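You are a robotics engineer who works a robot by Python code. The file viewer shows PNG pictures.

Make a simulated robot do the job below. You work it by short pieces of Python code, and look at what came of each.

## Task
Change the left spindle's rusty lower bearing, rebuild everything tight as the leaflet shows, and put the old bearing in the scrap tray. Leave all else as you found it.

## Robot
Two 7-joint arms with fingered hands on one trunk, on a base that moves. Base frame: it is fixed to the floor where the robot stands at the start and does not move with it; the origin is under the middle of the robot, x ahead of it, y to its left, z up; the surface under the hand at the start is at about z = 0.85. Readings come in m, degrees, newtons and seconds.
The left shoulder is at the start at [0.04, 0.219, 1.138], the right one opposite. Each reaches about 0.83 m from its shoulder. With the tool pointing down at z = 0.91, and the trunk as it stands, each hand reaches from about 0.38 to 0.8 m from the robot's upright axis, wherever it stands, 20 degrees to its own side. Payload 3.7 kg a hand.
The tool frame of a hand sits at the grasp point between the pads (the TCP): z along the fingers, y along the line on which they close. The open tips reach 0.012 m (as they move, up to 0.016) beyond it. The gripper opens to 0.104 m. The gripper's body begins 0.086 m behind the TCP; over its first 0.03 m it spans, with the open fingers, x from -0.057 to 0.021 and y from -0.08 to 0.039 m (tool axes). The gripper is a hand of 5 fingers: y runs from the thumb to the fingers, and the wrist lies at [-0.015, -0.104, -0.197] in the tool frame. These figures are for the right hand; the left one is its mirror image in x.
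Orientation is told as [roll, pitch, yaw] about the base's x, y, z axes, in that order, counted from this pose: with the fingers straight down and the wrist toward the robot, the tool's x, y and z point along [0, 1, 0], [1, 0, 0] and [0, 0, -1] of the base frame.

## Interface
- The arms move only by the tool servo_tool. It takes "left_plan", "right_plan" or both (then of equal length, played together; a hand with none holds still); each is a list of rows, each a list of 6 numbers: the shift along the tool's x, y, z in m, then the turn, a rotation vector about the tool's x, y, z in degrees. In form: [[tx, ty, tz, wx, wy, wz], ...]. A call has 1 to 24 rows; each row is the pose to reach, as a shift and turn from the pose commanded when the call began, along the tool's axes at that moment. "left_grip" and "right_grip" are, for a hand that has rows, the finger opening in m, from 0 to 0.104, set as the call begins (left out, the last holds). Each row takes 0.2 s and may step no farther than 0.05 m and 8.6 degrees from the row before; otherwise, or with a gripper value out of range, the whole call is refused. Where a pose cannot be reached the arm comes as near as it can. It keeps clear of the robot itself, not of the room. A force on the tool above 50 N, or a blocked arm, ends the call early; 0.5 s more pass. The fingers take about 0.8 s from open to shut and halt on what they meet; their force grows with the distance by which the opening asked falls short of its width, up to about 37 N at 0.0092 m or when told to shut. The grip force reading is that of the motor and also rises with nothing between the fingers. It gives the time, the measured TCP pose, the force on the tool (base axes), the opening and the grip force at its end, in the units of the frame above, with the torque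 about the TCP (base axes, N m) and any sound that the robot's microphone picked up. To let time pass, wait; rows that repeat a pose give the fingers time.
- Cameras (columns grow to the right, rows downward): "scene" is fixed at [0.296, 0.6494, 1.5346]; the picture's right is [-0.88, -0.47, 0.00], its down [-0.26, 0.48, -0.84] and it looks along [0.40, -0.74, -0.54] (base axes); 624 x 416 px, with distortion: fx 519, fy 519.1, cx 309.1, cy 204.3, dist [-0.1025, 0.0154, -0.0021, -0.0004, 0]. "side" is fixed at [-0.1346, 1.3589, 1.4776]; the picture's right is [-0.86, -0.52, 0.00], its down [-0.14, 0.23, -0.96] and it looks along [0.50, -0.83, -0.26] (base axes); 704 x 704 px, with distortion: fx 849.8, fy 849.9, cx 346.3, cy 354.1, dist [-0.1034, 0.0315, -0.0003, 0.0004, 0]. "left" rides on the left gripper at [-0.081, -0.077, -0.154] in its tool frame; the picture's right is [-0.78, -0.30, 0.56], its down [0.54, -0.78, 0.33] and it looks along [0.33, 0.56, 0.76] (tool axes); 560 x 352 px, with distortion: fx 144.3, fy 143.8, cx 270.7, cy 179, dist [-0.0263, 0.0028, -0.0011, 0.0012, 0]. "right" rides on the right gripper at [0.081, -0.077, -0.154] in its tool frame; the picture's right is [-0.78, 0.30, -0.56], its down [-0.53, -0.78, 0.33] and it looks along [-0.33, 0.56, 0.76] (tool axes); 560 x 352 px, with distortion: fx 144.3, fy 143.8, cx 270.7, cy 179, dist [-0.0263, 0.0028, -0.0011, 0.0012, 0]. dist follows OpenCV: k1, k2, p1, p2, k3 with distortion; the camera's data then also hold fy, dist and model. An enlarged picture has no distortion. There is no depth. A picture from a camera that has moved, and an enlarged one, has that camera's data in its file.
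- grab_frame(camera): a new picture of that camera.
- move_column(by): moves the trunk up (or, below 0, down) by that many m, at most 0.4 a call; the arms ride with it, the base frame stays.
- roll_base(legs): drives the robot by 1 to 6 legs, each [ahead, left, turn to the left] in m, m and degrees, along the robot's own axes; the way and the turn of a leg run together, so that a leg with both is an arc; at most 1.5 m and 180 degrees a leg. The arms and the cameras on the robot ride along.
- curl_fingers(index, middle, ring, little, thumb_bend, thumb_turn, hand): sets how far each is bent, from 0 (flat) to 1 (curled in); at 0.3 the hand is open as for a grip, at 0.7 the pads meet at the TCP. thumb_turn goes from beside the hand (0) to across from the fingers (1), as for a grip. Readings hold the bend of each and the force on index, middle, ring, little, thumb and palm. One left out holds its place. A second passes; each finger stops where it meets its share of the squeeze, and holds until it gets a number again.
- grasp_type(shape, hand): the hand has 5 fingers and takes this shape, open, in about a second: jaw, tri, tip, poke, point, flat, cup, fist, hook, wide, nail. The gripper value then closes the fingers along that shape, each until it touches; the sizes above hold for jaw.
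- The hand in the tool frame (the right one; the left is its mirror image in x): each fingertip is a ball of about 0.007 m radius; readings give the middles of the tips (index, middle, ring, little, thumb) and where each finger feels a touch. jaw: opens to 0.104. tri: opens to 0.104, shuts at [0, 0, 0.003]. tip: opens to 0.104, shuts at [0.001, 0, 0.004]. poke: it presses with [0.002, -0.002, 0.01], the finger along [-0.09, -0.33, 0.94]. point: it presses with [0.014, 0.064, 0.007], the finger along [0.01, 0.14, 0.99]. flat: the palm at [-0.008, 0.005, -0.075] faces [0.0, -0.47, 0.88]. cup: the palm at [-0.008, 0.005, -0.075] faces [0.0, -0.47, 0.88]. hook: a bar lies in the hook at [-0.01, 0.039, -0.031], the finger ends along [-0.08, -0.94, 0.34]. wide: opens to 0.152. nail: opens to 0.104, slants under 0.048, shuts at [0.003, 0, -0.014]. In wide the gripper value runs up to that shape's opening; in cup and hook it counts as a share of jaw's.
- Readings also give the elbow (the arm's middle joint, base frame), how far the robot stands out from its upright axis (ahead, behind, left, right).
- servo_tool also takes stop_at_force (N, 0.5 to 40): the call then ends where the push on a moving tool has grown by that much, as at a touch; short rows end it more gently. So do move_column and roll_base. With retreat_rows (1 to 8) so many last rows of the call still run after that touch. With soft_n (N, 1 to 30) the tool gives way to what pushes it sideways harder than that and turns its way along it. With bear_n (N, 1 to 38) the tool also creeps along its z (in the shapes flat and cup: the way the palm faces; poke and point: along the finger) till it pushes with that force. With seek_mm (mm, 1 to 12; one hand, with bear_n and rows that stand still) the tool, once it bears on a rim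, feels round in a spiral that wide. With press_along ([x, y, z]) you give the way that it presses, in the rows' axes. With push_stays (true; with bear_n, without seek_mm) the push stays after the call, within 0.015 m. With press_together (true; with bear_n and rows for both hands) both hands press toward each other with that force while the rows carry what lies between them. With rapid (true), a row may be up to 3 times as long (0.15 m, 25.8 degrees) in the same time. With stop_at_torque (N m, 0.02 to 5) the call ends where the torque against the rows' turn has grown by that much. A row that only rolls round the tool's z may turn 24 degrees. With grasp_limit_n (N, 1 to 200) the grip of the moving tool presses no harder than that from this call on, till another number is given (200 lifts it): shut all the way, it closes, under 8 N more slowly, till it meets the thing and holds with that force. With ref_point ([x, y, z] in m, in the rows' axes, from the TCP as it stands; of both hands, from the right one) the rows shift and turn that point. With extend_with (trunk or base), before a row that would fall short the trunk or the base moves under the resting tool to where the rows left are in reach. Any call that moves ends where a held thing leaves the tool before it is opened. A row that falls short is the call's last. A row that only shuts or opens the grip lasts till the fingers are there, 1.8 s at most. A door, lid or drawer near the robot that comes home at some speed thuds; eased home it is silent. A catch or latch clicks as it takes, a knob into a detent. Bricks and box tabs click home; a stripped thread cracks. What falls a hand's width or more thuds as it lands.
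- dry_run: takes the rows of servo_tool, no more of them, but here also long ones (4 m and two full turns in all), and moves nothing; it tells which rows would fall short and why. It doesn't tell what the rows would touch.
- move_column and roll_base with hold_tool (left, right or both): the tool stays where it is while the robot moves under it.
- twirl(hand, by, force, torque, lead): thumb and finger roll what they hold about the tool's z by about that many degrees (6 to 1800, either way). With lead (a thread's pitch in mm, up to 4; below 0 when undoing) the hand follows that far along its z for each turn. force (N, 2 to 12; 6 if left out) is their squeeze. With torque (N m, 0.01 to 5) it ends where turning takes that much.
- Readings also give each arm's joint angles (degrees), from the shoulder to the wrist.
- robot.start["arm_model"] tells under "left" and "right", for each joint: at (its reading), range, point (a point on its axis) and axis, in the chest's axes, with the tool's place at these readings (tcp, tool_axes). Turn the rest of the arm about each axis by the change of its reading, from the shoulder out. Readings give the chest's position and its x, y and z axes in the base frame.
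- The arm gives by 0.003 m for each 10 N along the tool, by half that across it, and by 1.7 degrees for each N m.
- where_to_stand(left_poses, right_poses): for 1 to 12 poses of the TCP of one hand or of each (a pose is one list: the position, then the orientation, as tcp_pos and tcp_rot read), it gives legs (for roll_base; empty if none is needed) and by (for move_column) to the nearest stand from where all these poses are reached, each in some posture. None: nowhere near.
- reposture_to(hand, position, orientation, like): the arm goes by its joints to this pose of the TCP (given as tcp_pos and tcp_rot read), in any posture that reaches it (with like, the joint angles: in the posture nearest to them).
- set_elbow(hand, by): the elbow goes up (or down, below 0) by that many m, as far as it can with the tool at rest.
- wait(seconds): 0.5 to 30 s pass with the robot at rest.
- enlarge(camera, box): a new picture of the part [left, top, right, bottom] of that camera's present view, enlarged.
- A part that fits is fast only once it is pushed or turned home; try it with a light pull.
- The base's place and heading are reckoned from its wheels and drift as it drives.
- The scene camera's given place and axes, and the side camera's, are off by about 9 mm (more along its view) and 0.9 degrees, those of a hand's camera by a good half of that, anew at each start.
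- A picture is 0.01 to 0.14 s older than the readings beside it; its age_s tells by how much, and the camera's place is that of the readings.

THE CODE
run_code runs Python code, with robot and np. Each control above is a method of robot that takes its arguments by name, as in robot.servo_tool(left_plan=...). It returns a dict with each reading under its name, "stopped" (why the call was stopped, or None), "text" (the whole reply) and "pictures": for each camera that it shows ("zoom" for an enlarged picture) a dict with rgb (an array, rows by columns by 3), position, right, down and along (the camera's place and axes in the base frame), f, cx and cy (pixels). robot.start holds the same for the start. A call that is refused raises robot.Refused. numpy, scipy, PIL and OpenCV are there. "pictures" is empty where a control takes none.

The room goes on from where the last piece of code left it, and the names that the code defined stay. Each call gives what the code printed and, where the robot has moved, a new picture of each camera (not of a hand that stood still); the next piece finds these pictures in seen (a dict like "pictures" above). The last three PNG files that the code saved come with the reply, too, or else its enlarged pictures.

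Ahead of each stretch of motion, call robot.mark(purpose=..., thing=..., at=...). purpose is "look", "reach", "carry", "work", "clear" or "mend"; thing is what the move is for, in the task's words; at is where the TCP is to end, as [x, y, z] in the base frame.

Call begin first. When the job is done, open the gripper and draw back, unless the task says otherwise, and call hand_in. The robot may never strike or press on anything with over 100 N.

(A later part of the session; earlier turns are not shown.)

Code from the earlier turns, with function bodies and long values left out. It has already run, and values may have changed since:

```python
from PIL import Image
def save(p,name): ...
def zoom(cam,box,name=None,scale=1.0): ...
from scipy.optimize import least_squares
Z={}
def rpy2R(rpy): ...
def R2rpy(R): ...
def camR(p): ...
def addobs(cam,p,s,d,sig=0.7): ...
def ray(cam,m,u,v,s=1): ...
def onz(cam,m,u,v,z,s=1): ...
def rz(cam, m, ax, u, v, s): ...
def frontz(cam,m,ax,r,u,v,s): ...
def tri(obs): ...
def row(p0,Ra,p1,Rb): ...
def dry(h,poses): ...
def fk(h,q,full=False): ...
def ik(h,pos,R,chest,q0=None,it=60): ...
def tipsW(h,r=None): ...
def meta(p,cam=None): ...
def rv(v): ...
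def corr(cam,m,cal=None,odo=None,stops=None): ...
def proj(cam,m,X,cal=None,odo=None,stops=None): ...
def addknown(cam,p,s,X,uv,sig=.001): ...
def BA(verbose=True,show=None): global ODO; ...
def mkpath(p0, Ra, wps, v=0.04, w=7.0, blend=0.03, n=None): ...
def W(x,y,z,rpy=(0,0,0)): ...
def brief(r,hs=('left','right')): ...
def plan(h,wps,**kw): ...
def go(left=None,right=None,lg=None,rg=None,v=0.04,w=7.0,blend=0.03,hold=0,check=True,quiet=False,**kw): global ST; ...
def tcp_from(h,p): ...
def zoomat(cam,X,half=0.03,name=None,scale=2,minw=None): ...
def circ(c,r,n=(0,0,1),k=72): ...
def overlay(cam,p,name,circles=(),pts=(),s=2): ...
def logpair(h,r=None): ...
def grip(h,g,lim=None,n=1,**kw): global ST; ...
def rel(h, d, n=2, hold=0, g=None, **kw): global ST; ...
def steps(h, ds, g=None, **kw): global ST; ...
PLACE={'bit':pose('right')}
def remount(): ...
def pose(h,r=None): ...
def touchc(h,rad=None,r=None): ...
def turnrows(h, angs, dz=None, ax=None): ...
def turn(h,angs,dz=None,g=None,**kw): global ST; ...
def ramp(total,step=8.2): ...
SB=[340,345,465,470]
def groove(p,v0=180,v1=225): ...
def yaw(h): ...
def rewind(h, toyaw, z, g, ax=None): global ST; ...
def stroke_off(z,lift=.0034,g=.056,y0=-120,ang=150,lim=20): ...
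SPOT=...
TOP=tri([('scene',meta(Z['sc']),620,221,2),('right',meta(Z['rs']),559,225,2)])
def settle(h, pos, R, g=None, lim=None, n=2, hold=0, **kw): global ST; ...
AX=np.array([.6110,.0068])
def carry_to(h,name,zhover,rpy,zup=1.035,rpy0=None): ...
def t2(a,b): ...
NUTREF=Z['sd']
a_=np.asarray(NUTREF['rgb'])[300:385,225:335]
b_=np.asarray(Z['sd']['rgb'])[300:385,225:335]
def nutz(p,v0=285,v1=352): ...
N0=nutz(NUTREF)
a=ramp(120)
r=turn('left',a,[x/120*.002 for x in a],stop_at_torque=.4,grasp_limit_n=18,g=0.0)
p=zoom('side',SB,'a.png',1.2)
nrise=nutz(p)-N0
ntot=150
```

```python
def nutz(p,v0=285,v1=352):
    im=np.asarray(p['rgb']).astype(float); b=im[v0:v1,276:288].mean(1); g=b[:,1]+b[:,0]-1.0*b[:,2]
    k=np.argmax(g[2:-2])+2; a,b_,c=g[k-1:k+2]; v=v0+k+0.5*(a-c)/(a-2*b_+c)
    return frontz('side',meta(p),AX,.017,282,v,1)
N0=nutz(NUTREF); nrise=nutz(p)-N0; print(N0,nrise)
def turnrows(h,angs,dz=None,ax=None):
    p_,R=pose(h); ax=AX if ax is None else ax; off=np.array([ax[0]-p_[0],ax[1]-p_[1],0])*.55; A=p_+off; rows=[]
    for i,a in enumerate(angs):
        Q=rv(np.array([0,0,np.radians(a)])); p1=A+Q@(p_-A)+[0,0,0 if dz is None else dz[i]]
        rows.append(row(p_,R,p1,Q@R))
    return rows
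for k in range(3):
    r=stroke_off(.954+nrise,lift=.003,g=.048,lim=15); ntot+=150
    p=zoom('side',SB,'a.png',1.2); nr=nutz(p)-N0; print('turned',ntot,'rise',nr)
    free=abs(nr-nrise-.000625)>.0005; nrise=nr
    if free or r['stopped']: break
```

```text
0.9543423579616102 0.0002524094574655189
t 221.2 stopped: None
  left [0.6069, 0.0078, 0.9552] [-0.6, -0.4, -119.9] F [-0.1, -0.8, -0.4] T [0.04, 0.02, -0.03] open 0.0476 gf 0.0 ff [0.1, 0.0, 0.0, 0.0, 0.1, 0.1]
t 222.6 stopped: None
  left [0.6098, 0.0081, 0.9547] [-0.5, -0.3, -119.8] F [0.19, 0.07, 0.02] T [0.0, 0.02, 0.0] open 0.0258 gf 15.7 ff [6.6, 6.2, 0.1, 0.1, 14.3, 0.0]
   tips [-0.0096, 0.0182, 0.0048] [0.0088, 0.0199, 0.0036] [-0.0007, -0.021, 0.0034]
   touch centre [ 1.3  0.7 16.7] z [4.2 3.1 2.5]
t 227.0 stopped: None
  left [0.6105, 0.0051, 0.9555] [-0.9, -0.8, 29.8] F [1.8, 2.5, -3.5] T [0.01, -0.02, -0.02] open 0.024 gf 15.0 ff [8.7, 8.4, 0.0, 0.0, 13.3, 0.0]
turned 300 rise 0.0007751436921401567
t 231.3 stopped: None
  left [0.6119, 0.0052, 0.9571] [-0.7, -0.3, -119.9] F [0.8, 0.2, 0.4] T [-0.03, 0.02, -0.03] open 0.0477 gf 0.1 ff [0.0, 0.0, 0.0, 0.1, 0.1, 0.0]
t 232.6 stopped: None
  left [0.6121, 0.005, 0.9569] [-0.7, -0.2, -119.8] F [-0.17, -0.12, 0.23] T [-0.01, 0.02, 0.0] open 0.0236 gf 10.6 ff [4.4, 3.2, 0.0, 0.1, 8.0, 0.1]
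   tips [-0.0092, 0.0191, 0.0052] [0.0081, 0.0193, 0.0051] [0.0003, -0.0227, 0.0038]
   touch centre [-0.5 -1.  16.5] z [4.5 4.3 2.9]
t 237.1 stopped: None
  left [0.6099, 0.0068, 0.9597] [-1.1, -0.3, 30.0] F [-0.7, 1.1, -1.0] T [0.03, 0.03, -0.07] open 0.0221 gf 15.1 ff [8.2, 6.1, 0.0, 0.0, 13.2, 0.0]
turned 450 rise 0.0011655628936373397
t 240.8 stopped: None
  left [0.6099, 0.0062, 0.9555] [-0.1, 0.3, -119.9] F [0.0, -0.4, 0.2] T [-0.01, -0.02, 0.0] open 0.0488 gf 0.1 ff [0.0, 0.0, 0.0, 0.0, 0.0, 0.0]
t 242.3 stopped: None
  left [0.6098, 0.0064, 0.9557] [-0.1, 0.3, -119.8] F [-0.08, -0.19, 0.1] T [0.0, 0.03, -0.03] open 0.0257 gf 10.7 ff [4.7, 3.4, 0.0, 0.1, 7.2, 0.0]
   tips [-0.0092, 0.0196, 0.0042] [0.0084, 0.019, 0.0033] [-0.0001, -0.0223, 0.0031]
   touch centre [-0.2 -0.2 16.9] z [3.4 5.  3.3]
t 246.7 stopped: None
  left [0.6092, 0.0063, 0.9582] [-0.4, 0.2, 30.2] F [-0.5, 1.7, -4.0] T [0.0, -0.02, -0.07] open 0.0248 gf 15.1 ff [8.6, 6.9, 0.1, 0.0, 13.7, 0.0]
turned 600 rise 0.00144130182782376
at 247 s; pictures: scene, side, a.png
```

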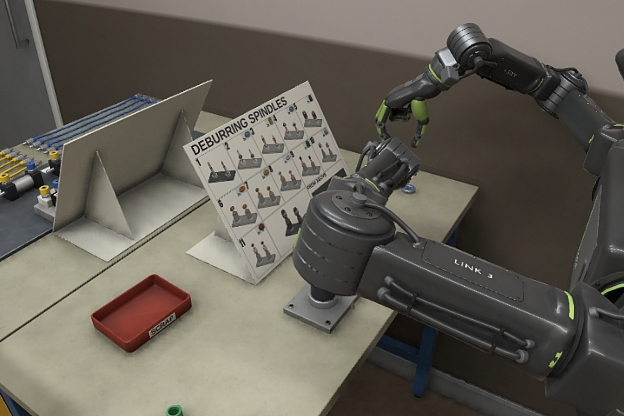

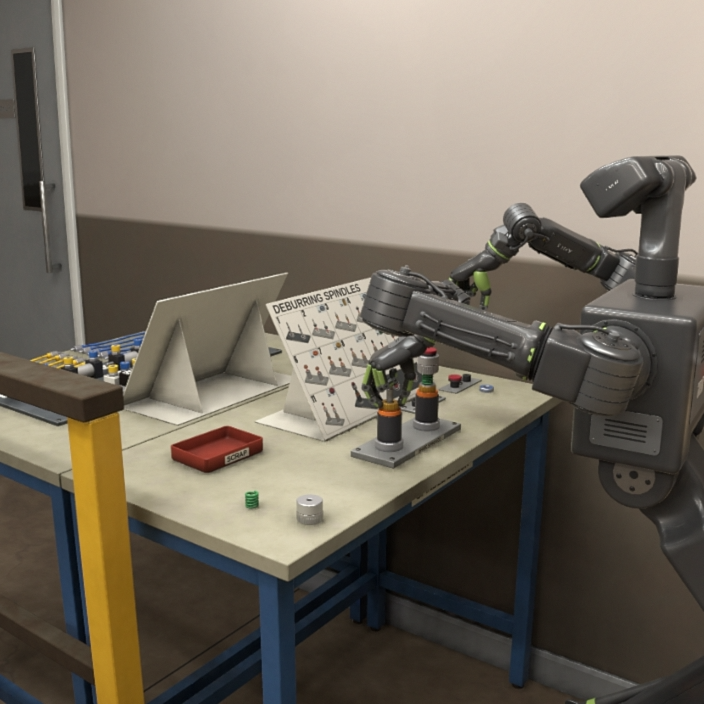

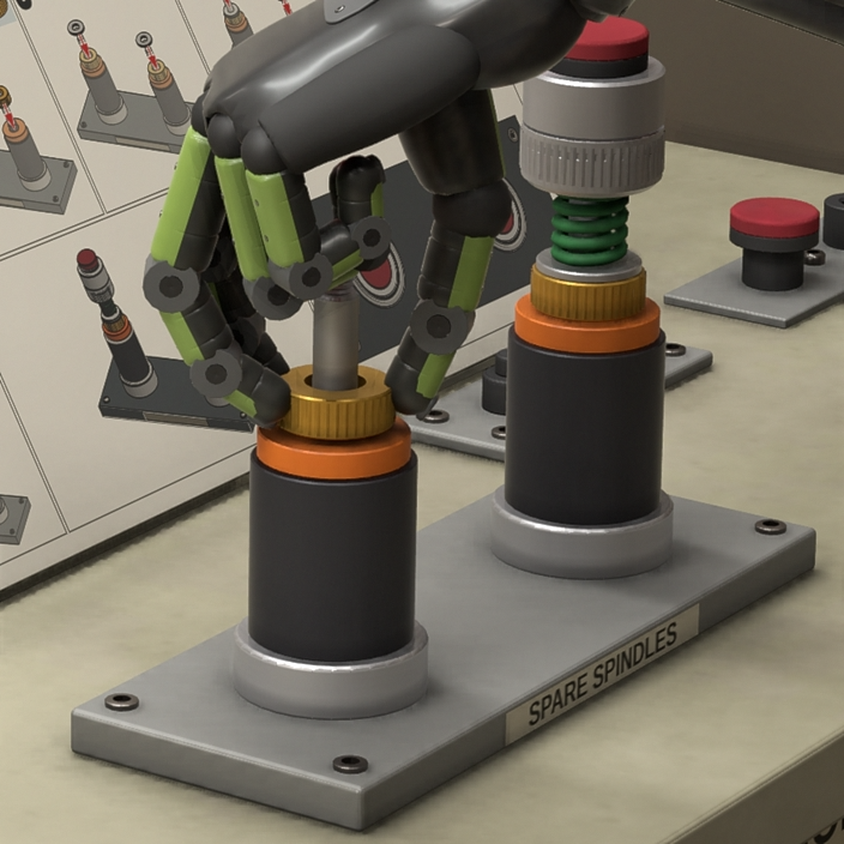

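```python
for k in range(6):
    r=stroke_off(.954+nrise,lift=.003,g=.048,lim=15,y0=-135,ang=175); ntot+=175
    p=zoom('side',SB,'a.png',1.2); nr=nutz(p)-N0; print('turned',ntot,'rise',nr,r['left_joint angles'])
    free=abs(nr-nrise-.00049)>.0004; nrise=nr
    if free or r['stopped']: break
```

```text
t 250.8 stopped: None
  left [0.614, 0.0071, 0.9571] [-0.5, -0.3, -135.2] F [0.5, 0.1, -0.1] T [0.01, 0.01, 0.0] open 0.0481 gf 0.1 ff [0.1, 0.1, 0.0, 0.0, 0.1, 0.1]
t 252.5 stopped: None
  left [0.6122, 0.0078, 0.9576] [-0.5, -0.1, -134.9] F [-0.57, -0.42, -0.13] T [0.0, 0.02, 0.02] open 0.0269 gf 14.7 ff [6.2, 5.9, 0.0, 0.1, 10.9, 0.0]
   tips [-0.009, 0.0215, 0.0037] [0.0093, 0.0206, 0.0036] [0.0003, -0.0206, 0.0031]
   touch centre [-1.   2.  17.1] z [4.1 4.2 3.7]
t 257.5 stopped: None
  left [0.6098, 0.0058, 0.9581] [-0.7, -0.4, 39.9] F [-1.9, -1.2, -4.2] T [-0.04, -0.03, -0.03] open 0.0269 gf 15.3 ff [8.7, 7.5, 0.1, 0.0, 14.0, 0.0]
turned 775 rise 0.002065249215210674 [104.1, 7.0, -102.6, 94.2, 72.3, -99.4, 125.0]
t 262.1 stopped: None
  left [0.611, 0.0079, 0.9573] [0.2, -0.3, -135.2] F [0.8, 0.4, -0.2] T [0.0, 0.0, 0.0] open 0.0476 gf 0.0 ff [0.1, 0.0, 0.0, 0.1, 0.0, 0.0]
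t 263.8 stopped: None
  left [0.6109, 0.0063, 0.9567] [0.2, -0.2, -135.1] F [-0.39, -0.9, 0.03] T [-0.04, -0.04, -0.04] open 0.0256 gf 12.8 ff [5.1, 6.6, 0.0, 0.1, 9.9, 0.1]
   tips [-0.0097, 0.0204, 0.0046] [0.0082, 0.0193, 0.0047] [-0.0003, -0.021, 0.0033]
   touch centre [-0.6  0.8 16.6] z [4.  3.9 3.1]
t 268.9 stopped: None
  left [0.6103, 0.0072, 0.9583] [0.4, -0.6, 40.0] F [1.4, 1.6, -1.1] T [-0.02, -0.01, -0.04] open 0.0251 gf 15.1 ff [7.4, 8.3, 0.1, 0.1, 13.1, 0.0]
turned 950 rise 0.0025564668543571756 [102.5, 6.4, -100.7, 92.8, 71.1, -102.0, 123.4]
t 272.6 stopped: None
  left [0.6108, 0.0064, 0.9576] [-0.2, -0.1, -135.0] F [-0.6, 1.0, 1.0] T [-0.01, 0.02, 0.0] open 0.0484 gf 0.1 ff [0.0, 0.0, 0.0, 0.0, 0.0, 0.0]
t 273.9 stopped: None
  left [0.6106, 0.0061, 0.958] [-0.2, 0.0, -134.9] F [-0.42, -0.32, 0.05] T [-0.01, 0.05, -0.04] open 0.026 gf 10.4 ff [4.7, 3.1, 0.0, 0.0, 6.6, 0.1]
   tips [-0.0096, 0.0186, 0.0037] [0.0093, 0.0195, 0.0045] [0.0001, -0.0226, 0.003]
   touch centre [-1.4 -0.5 17.2] z [4.  4.6 3.2]
t 278.9 stopped: None
  left [0.6115, 0.007, 0.9594] [-0.4, 0.0, 40.0] F [1.6, 1.2, -3.1] T [0.03, 0.01, -0.07] open 0.0256 gf 15.2 ff [8.4, 7.1, 0.0, 0.1, 12.2, 0.0]
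turned 1125 rise 0.003053918751256046 [102.4, 7.2, -100.9, 93.5, 71.1, -100.9, 124.0]
t 282.7 stopped: None
  left [0.6105, 0.006, 0.9589] [0.0, -0.3, -135.1] F [0.1, -0.3, -1.0] T [-0.05, -0.02, -0.01] open 0.0482 gf 0.1 ff [0.0, 0.0, 0.1, 0.1, 0.0, 0.0]
t 284.0 stopped: None
  left [0.6113, 0.0043, 0.9573] [0.0, -0.2, -135.0] F [-0.15, -0.33, 0.01] T [-0.01, 0.0, 0.02] open 0.0258 gf 15.1 ff [5.6, 3.0, 0.1, 0.0, 7.8, 0.0]
   tips [-0.0089, 0.0202, 0.0038] [0.0081, 0.019, 0.0036] [0.0006, -0.0228, 0.0031]
   touch centre [-0.9 -0.2 16.4] z [4.  4.1 2.9]
t 288.9 stopped: None
  left [0.6102, 0.0085, 0.9593] [0.0, -0.5, 40.0] F [-1.5, 2.6, -2.0] T [0.0, -0.01, -0.02] open 0.0232 gf 15.1 ff [9.2, 5.4, 0.0, 0.0, 13.7, 0.0]
turned 1300 rise 0.0035819307646394183 [104.8, 6.5, -103.0, 93.4, 73.3, -99.7, 124.3]
t 292.7 stopped: None
  left [0.6112, 0.0056, 0.958] [0.2, -0.5, -134.9] F [0.0, 0.0, -0.4] T [-0.03, -0.04, -0.02] open 0.0478 gf 0.1 ff [0.0, 0.1, 0.0, 0.0, 0.0, 0.0]
t 294.0 stopped: None
  left [0.6114, 0.0051, 0.9579] [0.3, -0.3, -134.9] F [-0.02, -0.22, 0.12] T [0.01, 0.02, 0.01] open 0.0267 gf 13.6 ff [4.4, 2.9, 0.0, 0.0, 7.3, 0.0]
   tips [-0.0092, 0.021, 0.0039] [0.0099, 0.0195, 0.0039] [-0.0006, -0.0223, 0.0033]
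   touch centre [-1.6  0.1 16.9] z [2.9 4.4 3.6]
t 299.0 stopped: None
  left [0.6095, 0.0085, 0.9616] [0.3, -0.3, 39.9] F [-4.9, 5.9, -1.3] T [-0.01, 0.02, 0.0] open 0.0241 gf 14.9 ff [8.8, 7.5, 0.0, 0.0, 14.3, 0.0]
turned 1475 rise 0.00615076470082343 [105.2, 6.3, -103.2, 93.1, 73.9, -99.4, 123.8]
at 299 s; pictures: scene, left, side, a.png
```

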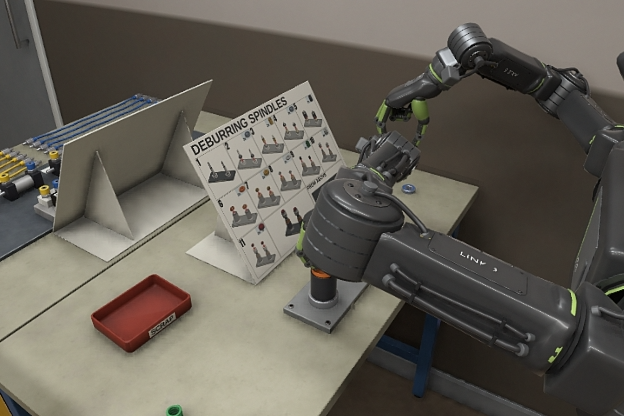

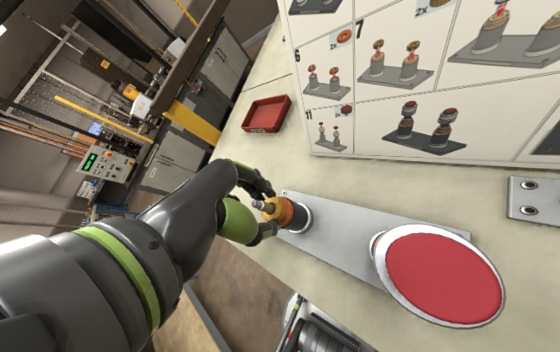

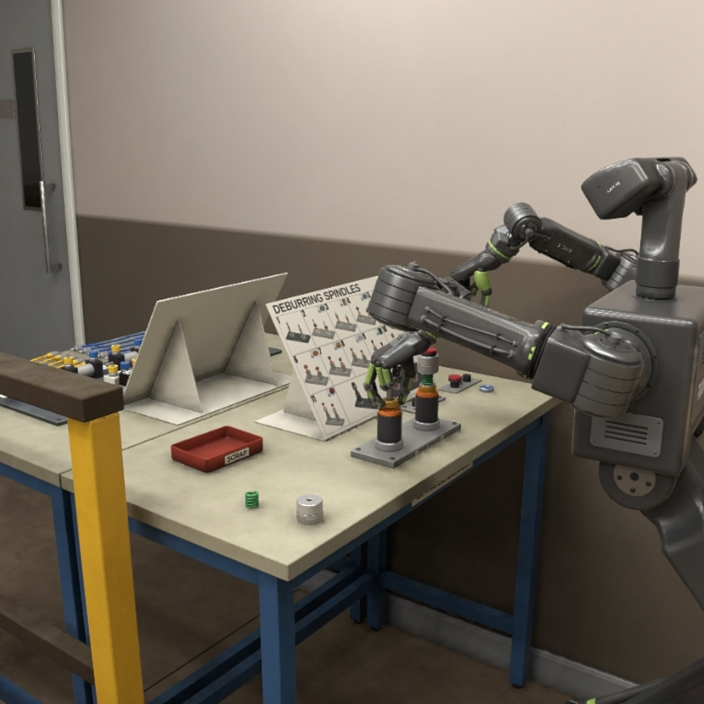

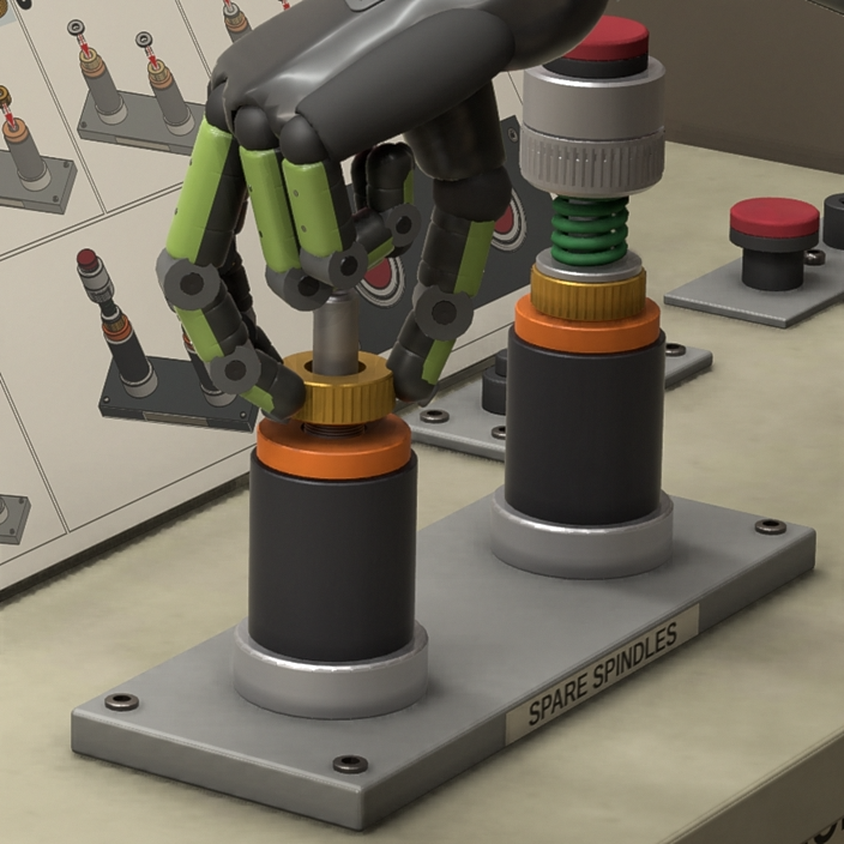

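```python
x,y=SPOT['nut']
robot.mark(purpose='carry',thing='brass nut to the bench',at=[x,y,.864])
r=steps('left',[[-.0008,.001,.002],[-.0008,.001,.008],[-.0008,.001,.016]],stop_at_force=12); touchc('left')
Z['l']=zoomat('left',[*AX,.975],.035,'a.png')
print(pose('left')[0])
```

```text
t 300.2 stopped: None
  left [0.6108, 0.0085, 0.9756] [0.3, -0.2, 39.9] F [-2.7, 1.0, -2.5] T [-0.01, 0.02, -0.03] open 0.0251 gf 15.4 ff [9.3, 6.8, 0.1, 0.1, 14.2, 0.1]
   touch centre [-2.6  0.3 16.4] z [4.4 3.3 2.8]
[0.6098 0.0083 0.9766]
at 300 s; pictures: scene, left, side, a.png
```

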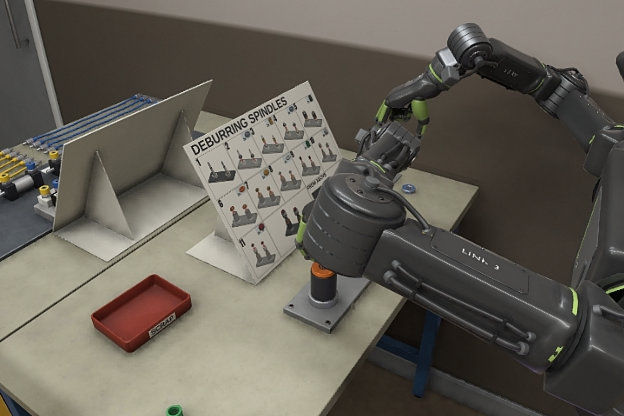

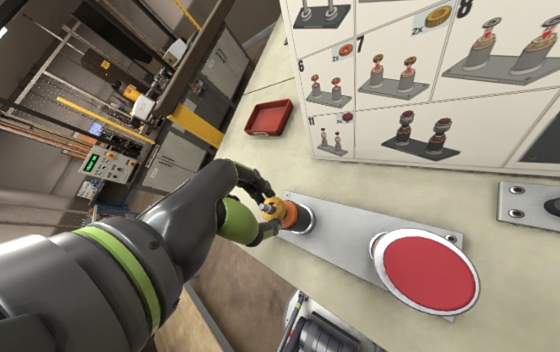

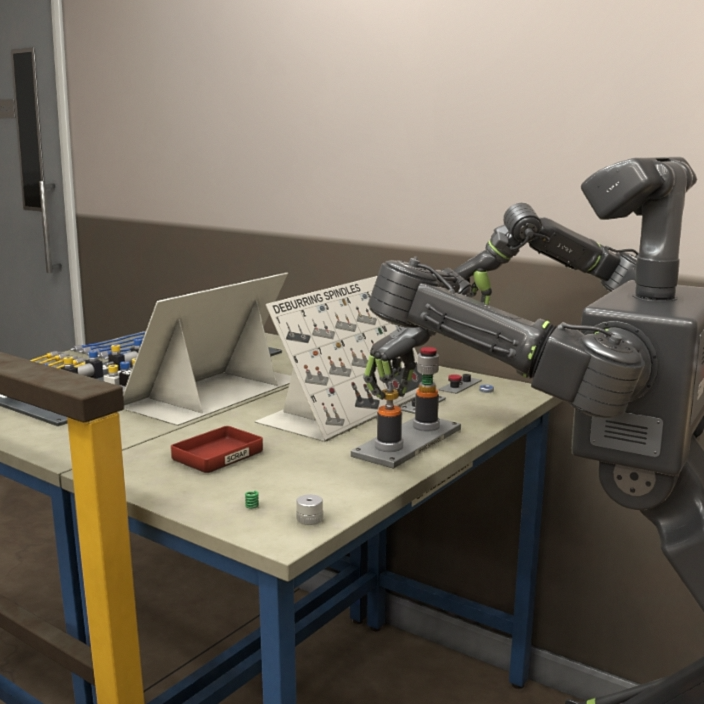

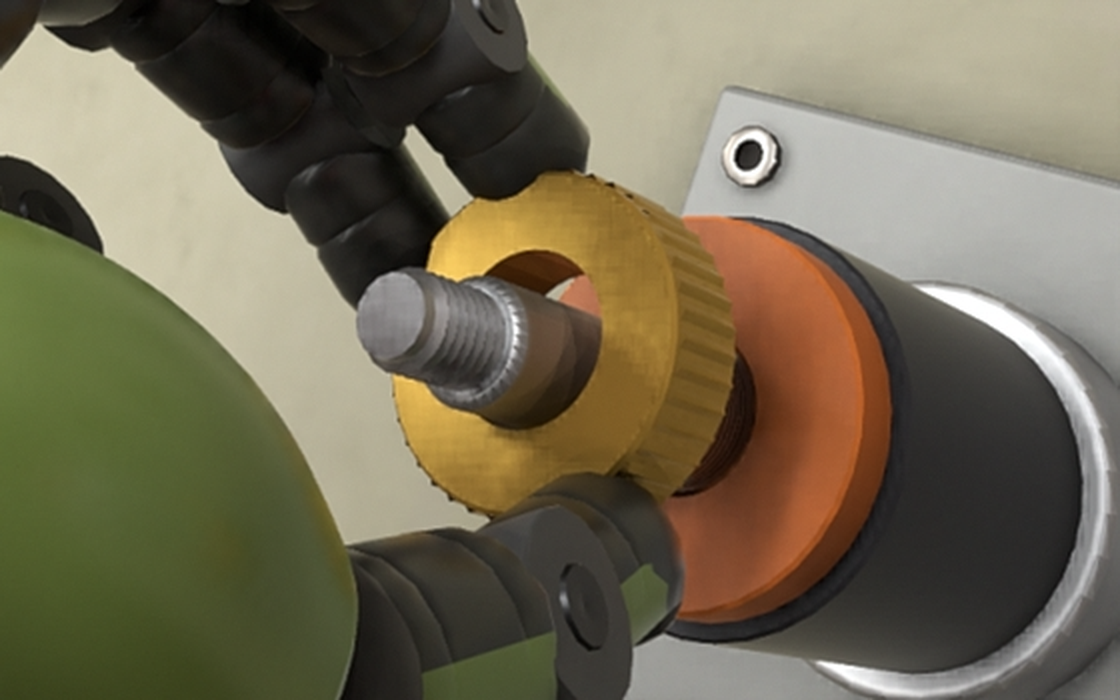

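```python
def carry_to(h,name,zhover,rpy,zup=1.035,shift=(0,0)):
    p0,R=pose(h); x,y=SPOT[name]; d=np.array([x,y])-p0[:2]; u=d/np.linalg.norm(d)
    mid=np.array([x,y])-u*.02; q=p0+[shift[0],shift[1],0]
    w=[(np.array([q[0],q[1],zup+.02]),R),W(mid[0],mid[1],max(zhover+.09,zup-.06),rpy),W(x,y,zhover+.04,rpy),W(x,y,zhover,rpy)]
    if np.any(shift): w=[(q+[0,0,.004],R)]+w
    return go(**{h:w},blend=.025)
r=carry_to('left','nut',.874,(0,0,-5),zup=1.03,shift=(-.0014,-.0005)); touchc('left')
r=rel('left',[0,0,-.016],n=4,stop_at_force=2)
PLACE['nut']=pose('left'); print(PLACE['nut'][0])
Z['s']=zoomat('side',[[*SPOT['nut'],.87]],.06,'b.png',1.2); Z['sc']=zoomat('scene',[*AX,.955],.055,'a.png')
```

```text
t 304.0 stopped: None
  left [0.6901, 0.2595, 0.8745] [0.1, 0.0, -5.0] F [0.1, -0.6, -0.9] T [0.0, -0.01, 0.02] open 0.0247 gf 15.3 ff [9.1, 6.8, 0.0, 0.0, 13.0, 0.1]
   touch centre [-3.3  0.7 16.6] z [4.3 4.5 3.1]
t 305.6 stopped: stopped in row 4 (left hand): the force on the tool changed by as much as was asked; the commanded pose now lies on the row's line, as far along as the tool got
  left [0.6915, 0.2596, 0.8623] [0.0, 0.0, -5.0] F [0.0, -0.1, 0.0] T [0.02, -0.01, 0.0] open 0.0243 gf 14.9 ff [9.6, 6.6, 0.1, 0.0, 13.3, 0.0]
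[0.6916 0.2588 0.8623]
at 306 s; pictures: scene, left, side, b.png, a.png
```

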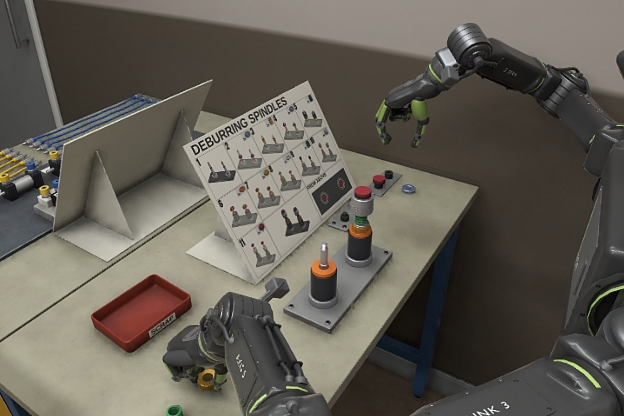

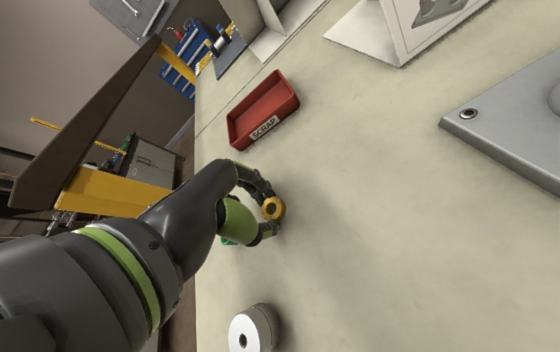

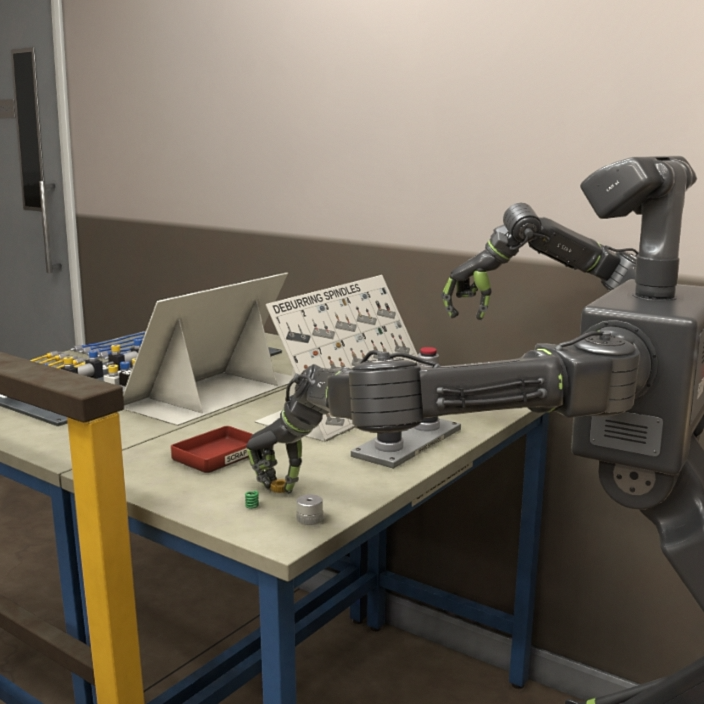

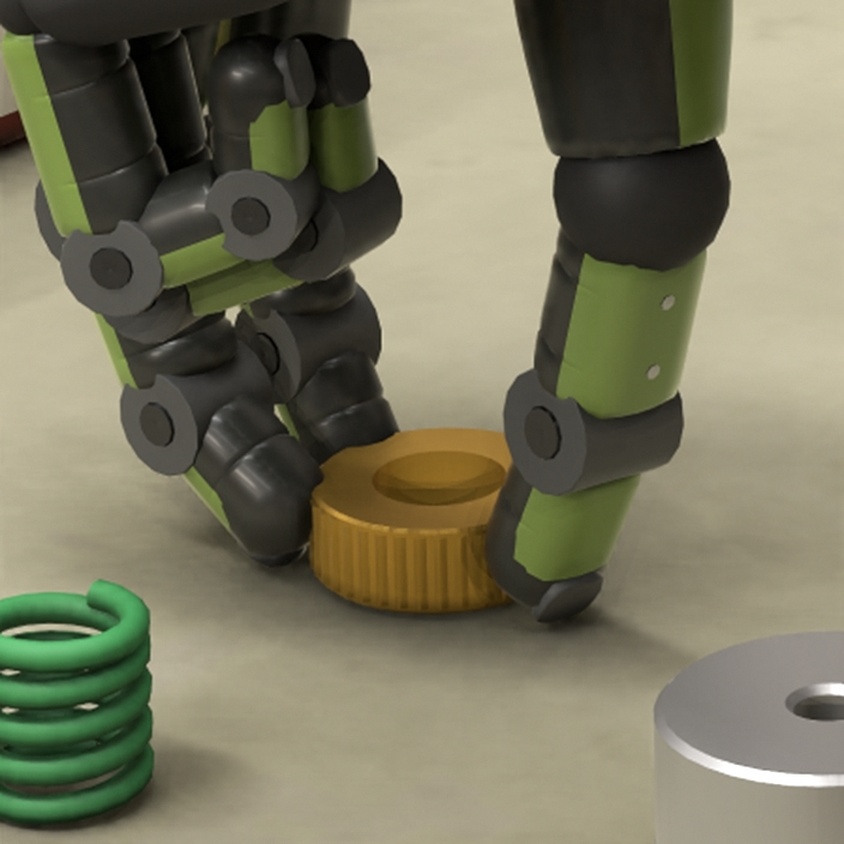

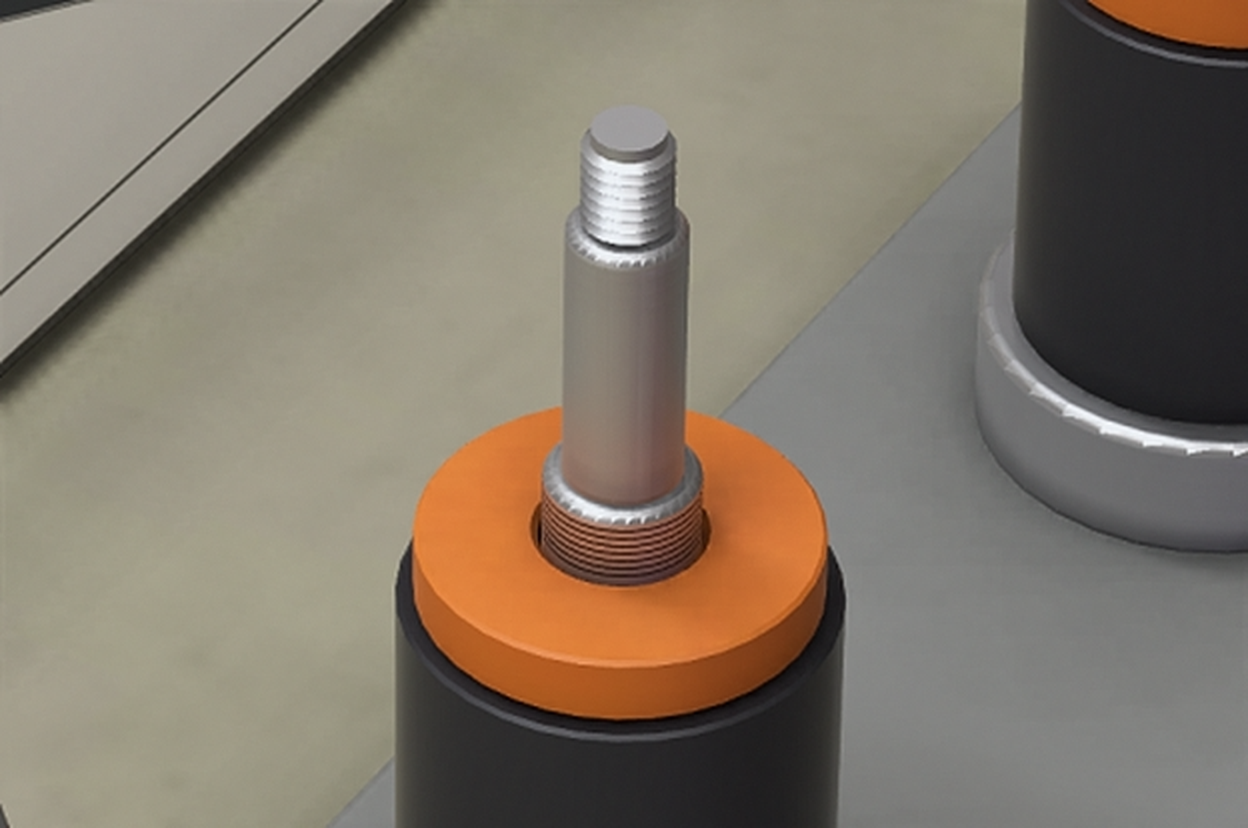

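```python
m_=meta(Z['sc'])
print('orange top',frontz('scene',m_,TOP,.0215,620,662,2),'bottom',frontz('scene',m_,TOP,.022,620,718,2),'housing top',frontz('scene',m_,TOP,.0233,620,736,2),'thread top',frontz('scene',m_,TOP,.0075,622,516,2),'D',rz('scene',m_,TOP,541,500,2)[0]+rz('scene',m_,TOP,704,500,2)[0])
ORREF=Z['sc']
robot.mark(purpose='clear',thing='brass nut',at=[.69,.26,.95])
r=grip('left',.052)
def to_spindle(h,z,rpy,g,zover=1.03,v=.04):
    p0,R=pose(h); u=(p0[:2]-AX)/np.linalg.norm(p0[:2]-AX)
    w=[(p0+[0,0,max(.07,.975-p0[2])],R),W(*(AX+u*.03),zover+.03,rpy),W(AX[0],AX[1],zover,rpy),W(AX[0],AX[1],z,rpy)]
    return go(**{h:w,h[0]+'g':g},blend=.03,v=v)
robot.mark(purpose='reach',thing='orange ring',at=[AX[0],AX[1],.943])
r=to_spindle('left',.956,(0,0,-10),.064); logpair('left')
Z['l']=zoomat('left',[[*AX,.93],TOP],.03,'a.png'); print(pose('left')[0],(proj('left',meta(Z['l']),TOP)+.5)*2)
Z['sd']=zoom('side',SB,'b.png',1.2)
```

```text
orange top 0.9417049037476536 bottom 0.9345283739179787 housing top 0.933189594943862 thread top 0.9497656927056836 D 0.01726171235497537
t 307.1 stopped: None
  left [0.6914, 0.2598, 0.8619] [0.1, 0.0, -5.0] F [-0.52, 0.23, 0.28] T [0.0, -0.02, -0.01] open 0.0528 gf 0.0 ff [0.0, 0.2, 0.0, 0.1, 0.0, 0.1]
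   tips [-0.0083, 0.0333, 0.0024] [0.0093, 0.0318, 0.0037] [-0.0006, -0.0348, 0.0026]
t 311.0 stopped: None
  left [0.6104, 0.0072, 0.9566] [0.2, -0.1, -9.9] F [-0.9, 0.6, -0.3] T [-0.01, 0.01, 0.0] open 0.0618 gf 0.1 ff [0.0, 0.0, 0.0, 0.1, 0.1, 0.1]
[0.6109 0.0076 0.9567] [[388.7654 280.7816]]
at 311 s; pictures: scene, left, side, a.png, b.png
```

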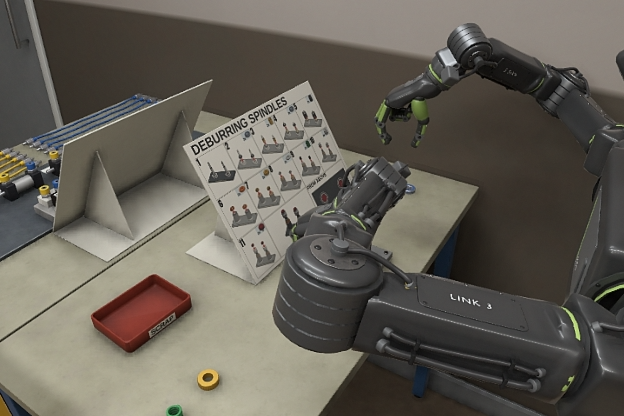

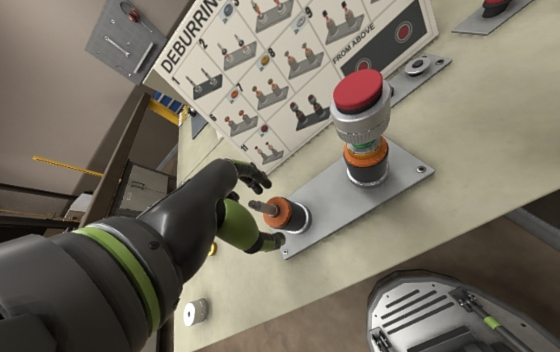

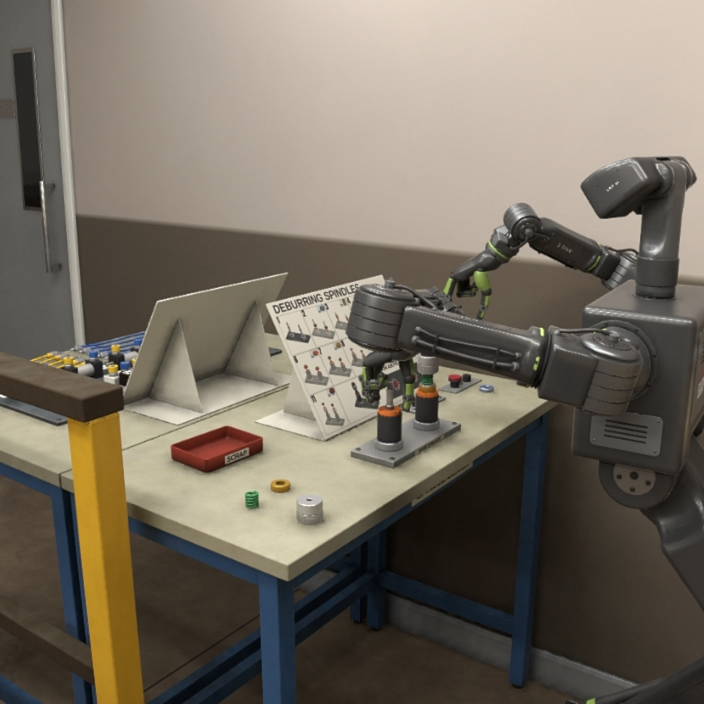

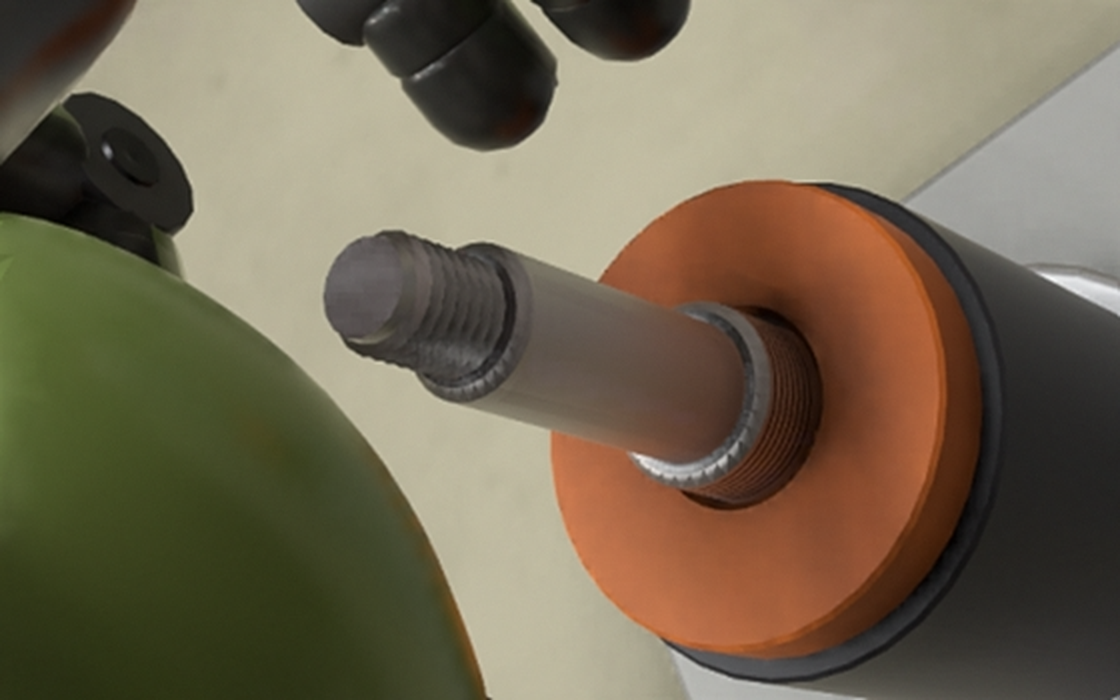

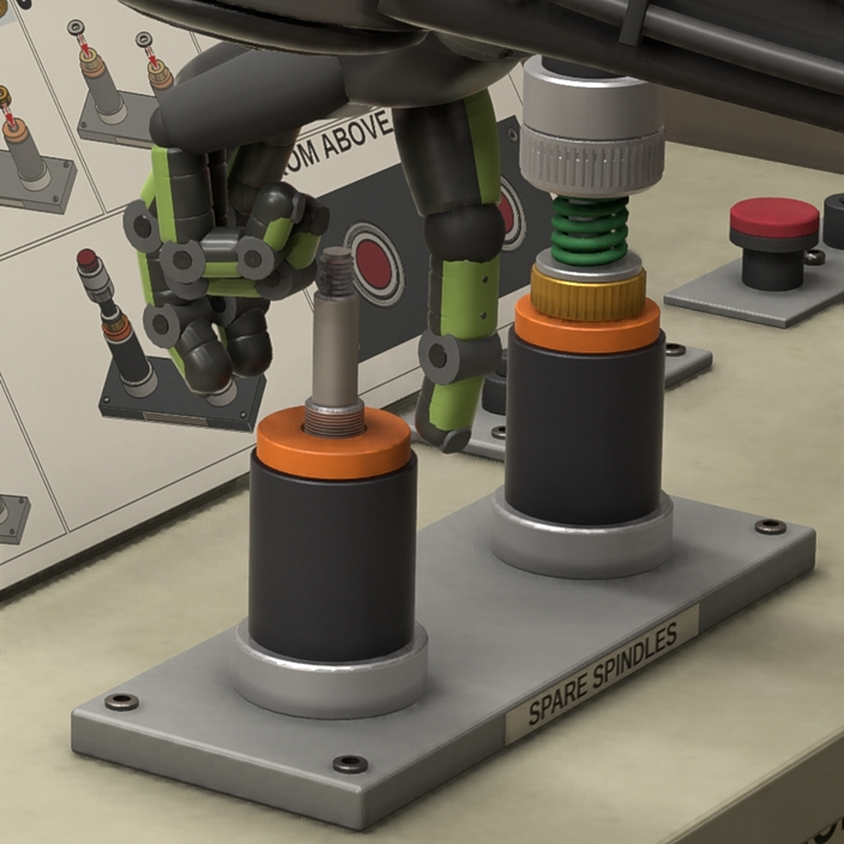

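```python
def locate(h,p,obs,s=2,sig=.0008):
    m=meta(p); pc,Rc=tcp_from(h,p); pf,Rf=pose(h); d0=pf-pc
    def res(e):
        return np.concatenate([((proj(h,m,np.array(X)-e,stops={})[0]+.5)*s-.5-np.array(uv))/2.5 for uv,X in obs]+[(e-d0)/sig])
    so=least_squares(res,d0,x_scale=.001); print('   located',np.round(pc+so.x,4),'fused',np.round(pf,4),'res',np.round(so.fun,1))
    return pc+so.x
ZTOP=.995; TOP=np.array([*AX,ZTOP])
loc=locate('left',Z['l'],[((363,290),TOP),((745,411),[*AX,.9417])])
overlay('left',Z['l'],'a.png',[(TOP,.004),([*AX,.9417],.0215),([*AX,.9332],.024),([*AX,.949],.0086)],tipsW('left')[[0,1,4]])
ms_=meta(Z['sd']); overlay('side',Z['sd'],'b.png',[(TOP,.004),([*AX,.9417],.0215)],tipsW('left')[[0,1,4]],s=1.5)
```

```text
located [0.6112 0.0066 0.9556] fused [0.6109 0.0076 0.9567] res [ 1.2 -0.  -1.  -0.2  0.4 -1.3 -1.3]
at 311 s; pictures: a.png, b.png
```

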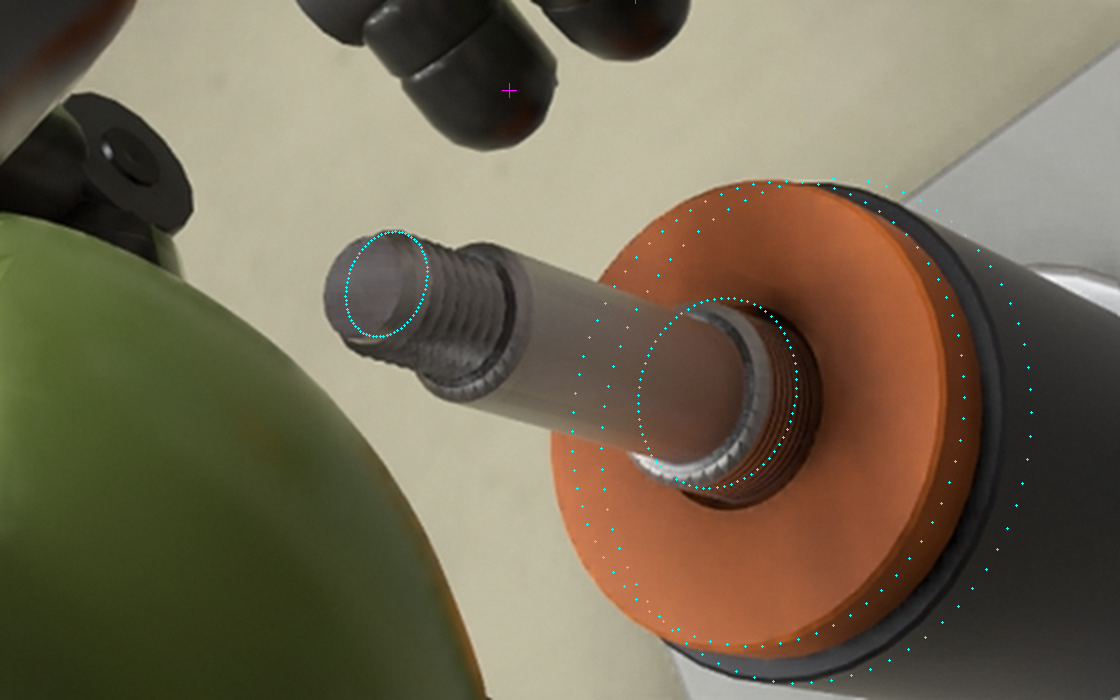

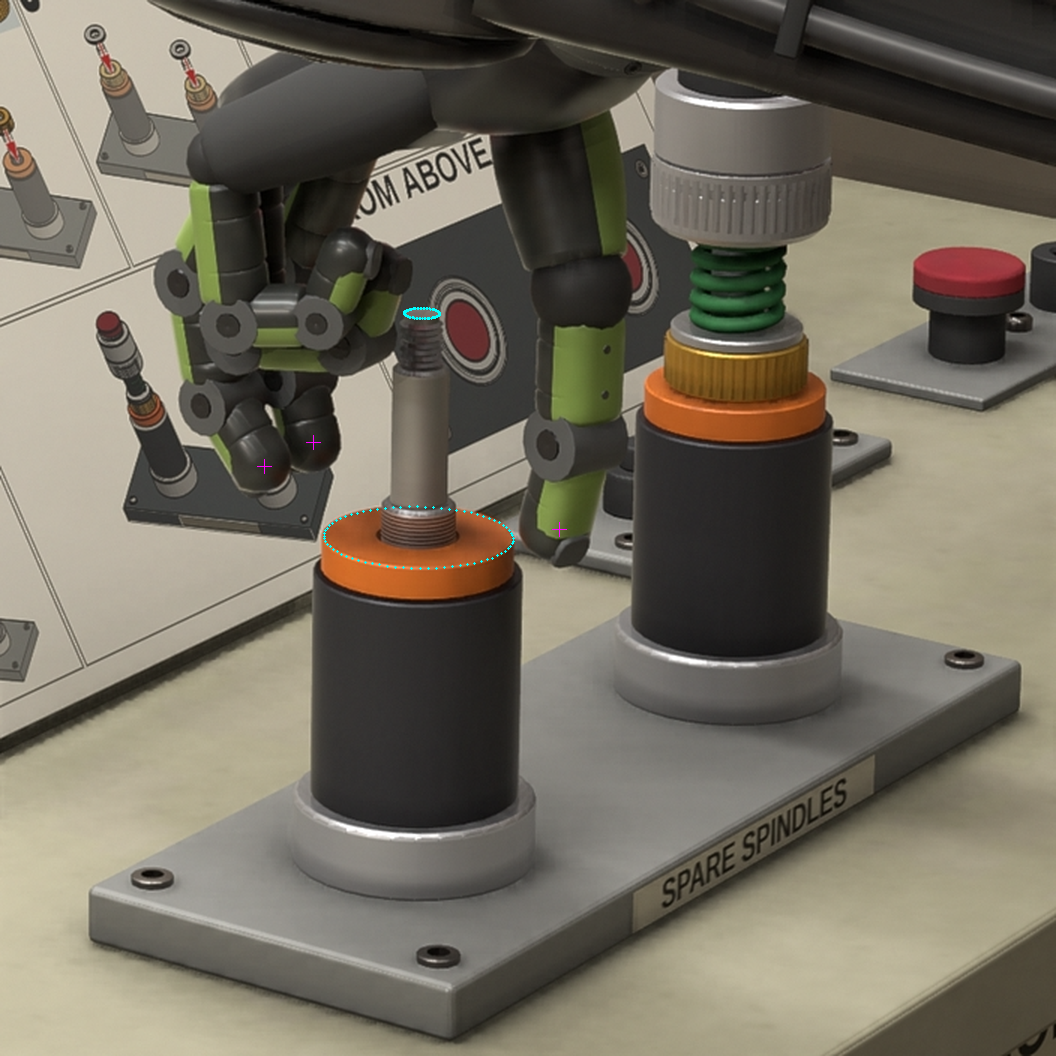

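```python
r=steps('left',[[0,0,-.008],[0,0,-.0135]],g=.056); print(pose('left')[0])
r=grip('left',0.0,6,n=2); touchc('left')
x,y=SPOT['orange']
robot.mark(purpose='carry',thing='orange ring to the bench',at=[x,y,.861])
r=rel('left',[0,0,.014],n=4,stop_at_force=4); touchc('left'); print(pose('left')[0])
Z['sd']=zoomat('side',[*AX,.955],.06,'b.png',1.2); Z['r']=zoomat('right',[*AX,.955],.05,'a.png')
```

```text
t 311.8 stopped: None
  left [0.6107, 0.0068, 0.9422] [0.2, -0.1, -9.9] F [0.1, -0.3, -0.1] T [0.01, 0.0, -0.02] open 0.0551 gf 0.1 ff [0.0, 0.1, 0.1, 0.0, 0.0, 0.1]
[0.6098 0.0069 0.9432]
t 313.5 stopped: None
  left [0.6111, 0.0066, 0.9425] [0.2, -0.2, -9.9] F [0.32, 0.19, 0.27] T [0.0, 0.02, 0.0] open 0.0363 gf 6.0 ff [3.5, 2.7, 0.1, 0.1, 5.5, 0.0]
   tips [-0.0089, 0.0253, 0.0042] [0.0085, 0.0249, 0.0031] [-0.0004, -0.0273, 0.0034]
   touch centre [-0.8 -0.1 21.9] z [3.4 5.7 2. ]
t 314.6 stopped: None
  left [0.6095, 0.0072, 0.9557] [0.2, -0.1, -10.0] F [1.8, 0.1, -0.6] T [0.0, 0.02, 0.01] open 0.0374 gf 6.4 ff [3.8, 3.5, 0.0, 0.1, 5.4, 0.0]
   touch centre [-1.3 -0.4 21.8] z [4.3 4.1 3.4]
[0.6095 0.0069 0.9557]
at 315 s; pictures: scene, left, side, b.png, a.png
```

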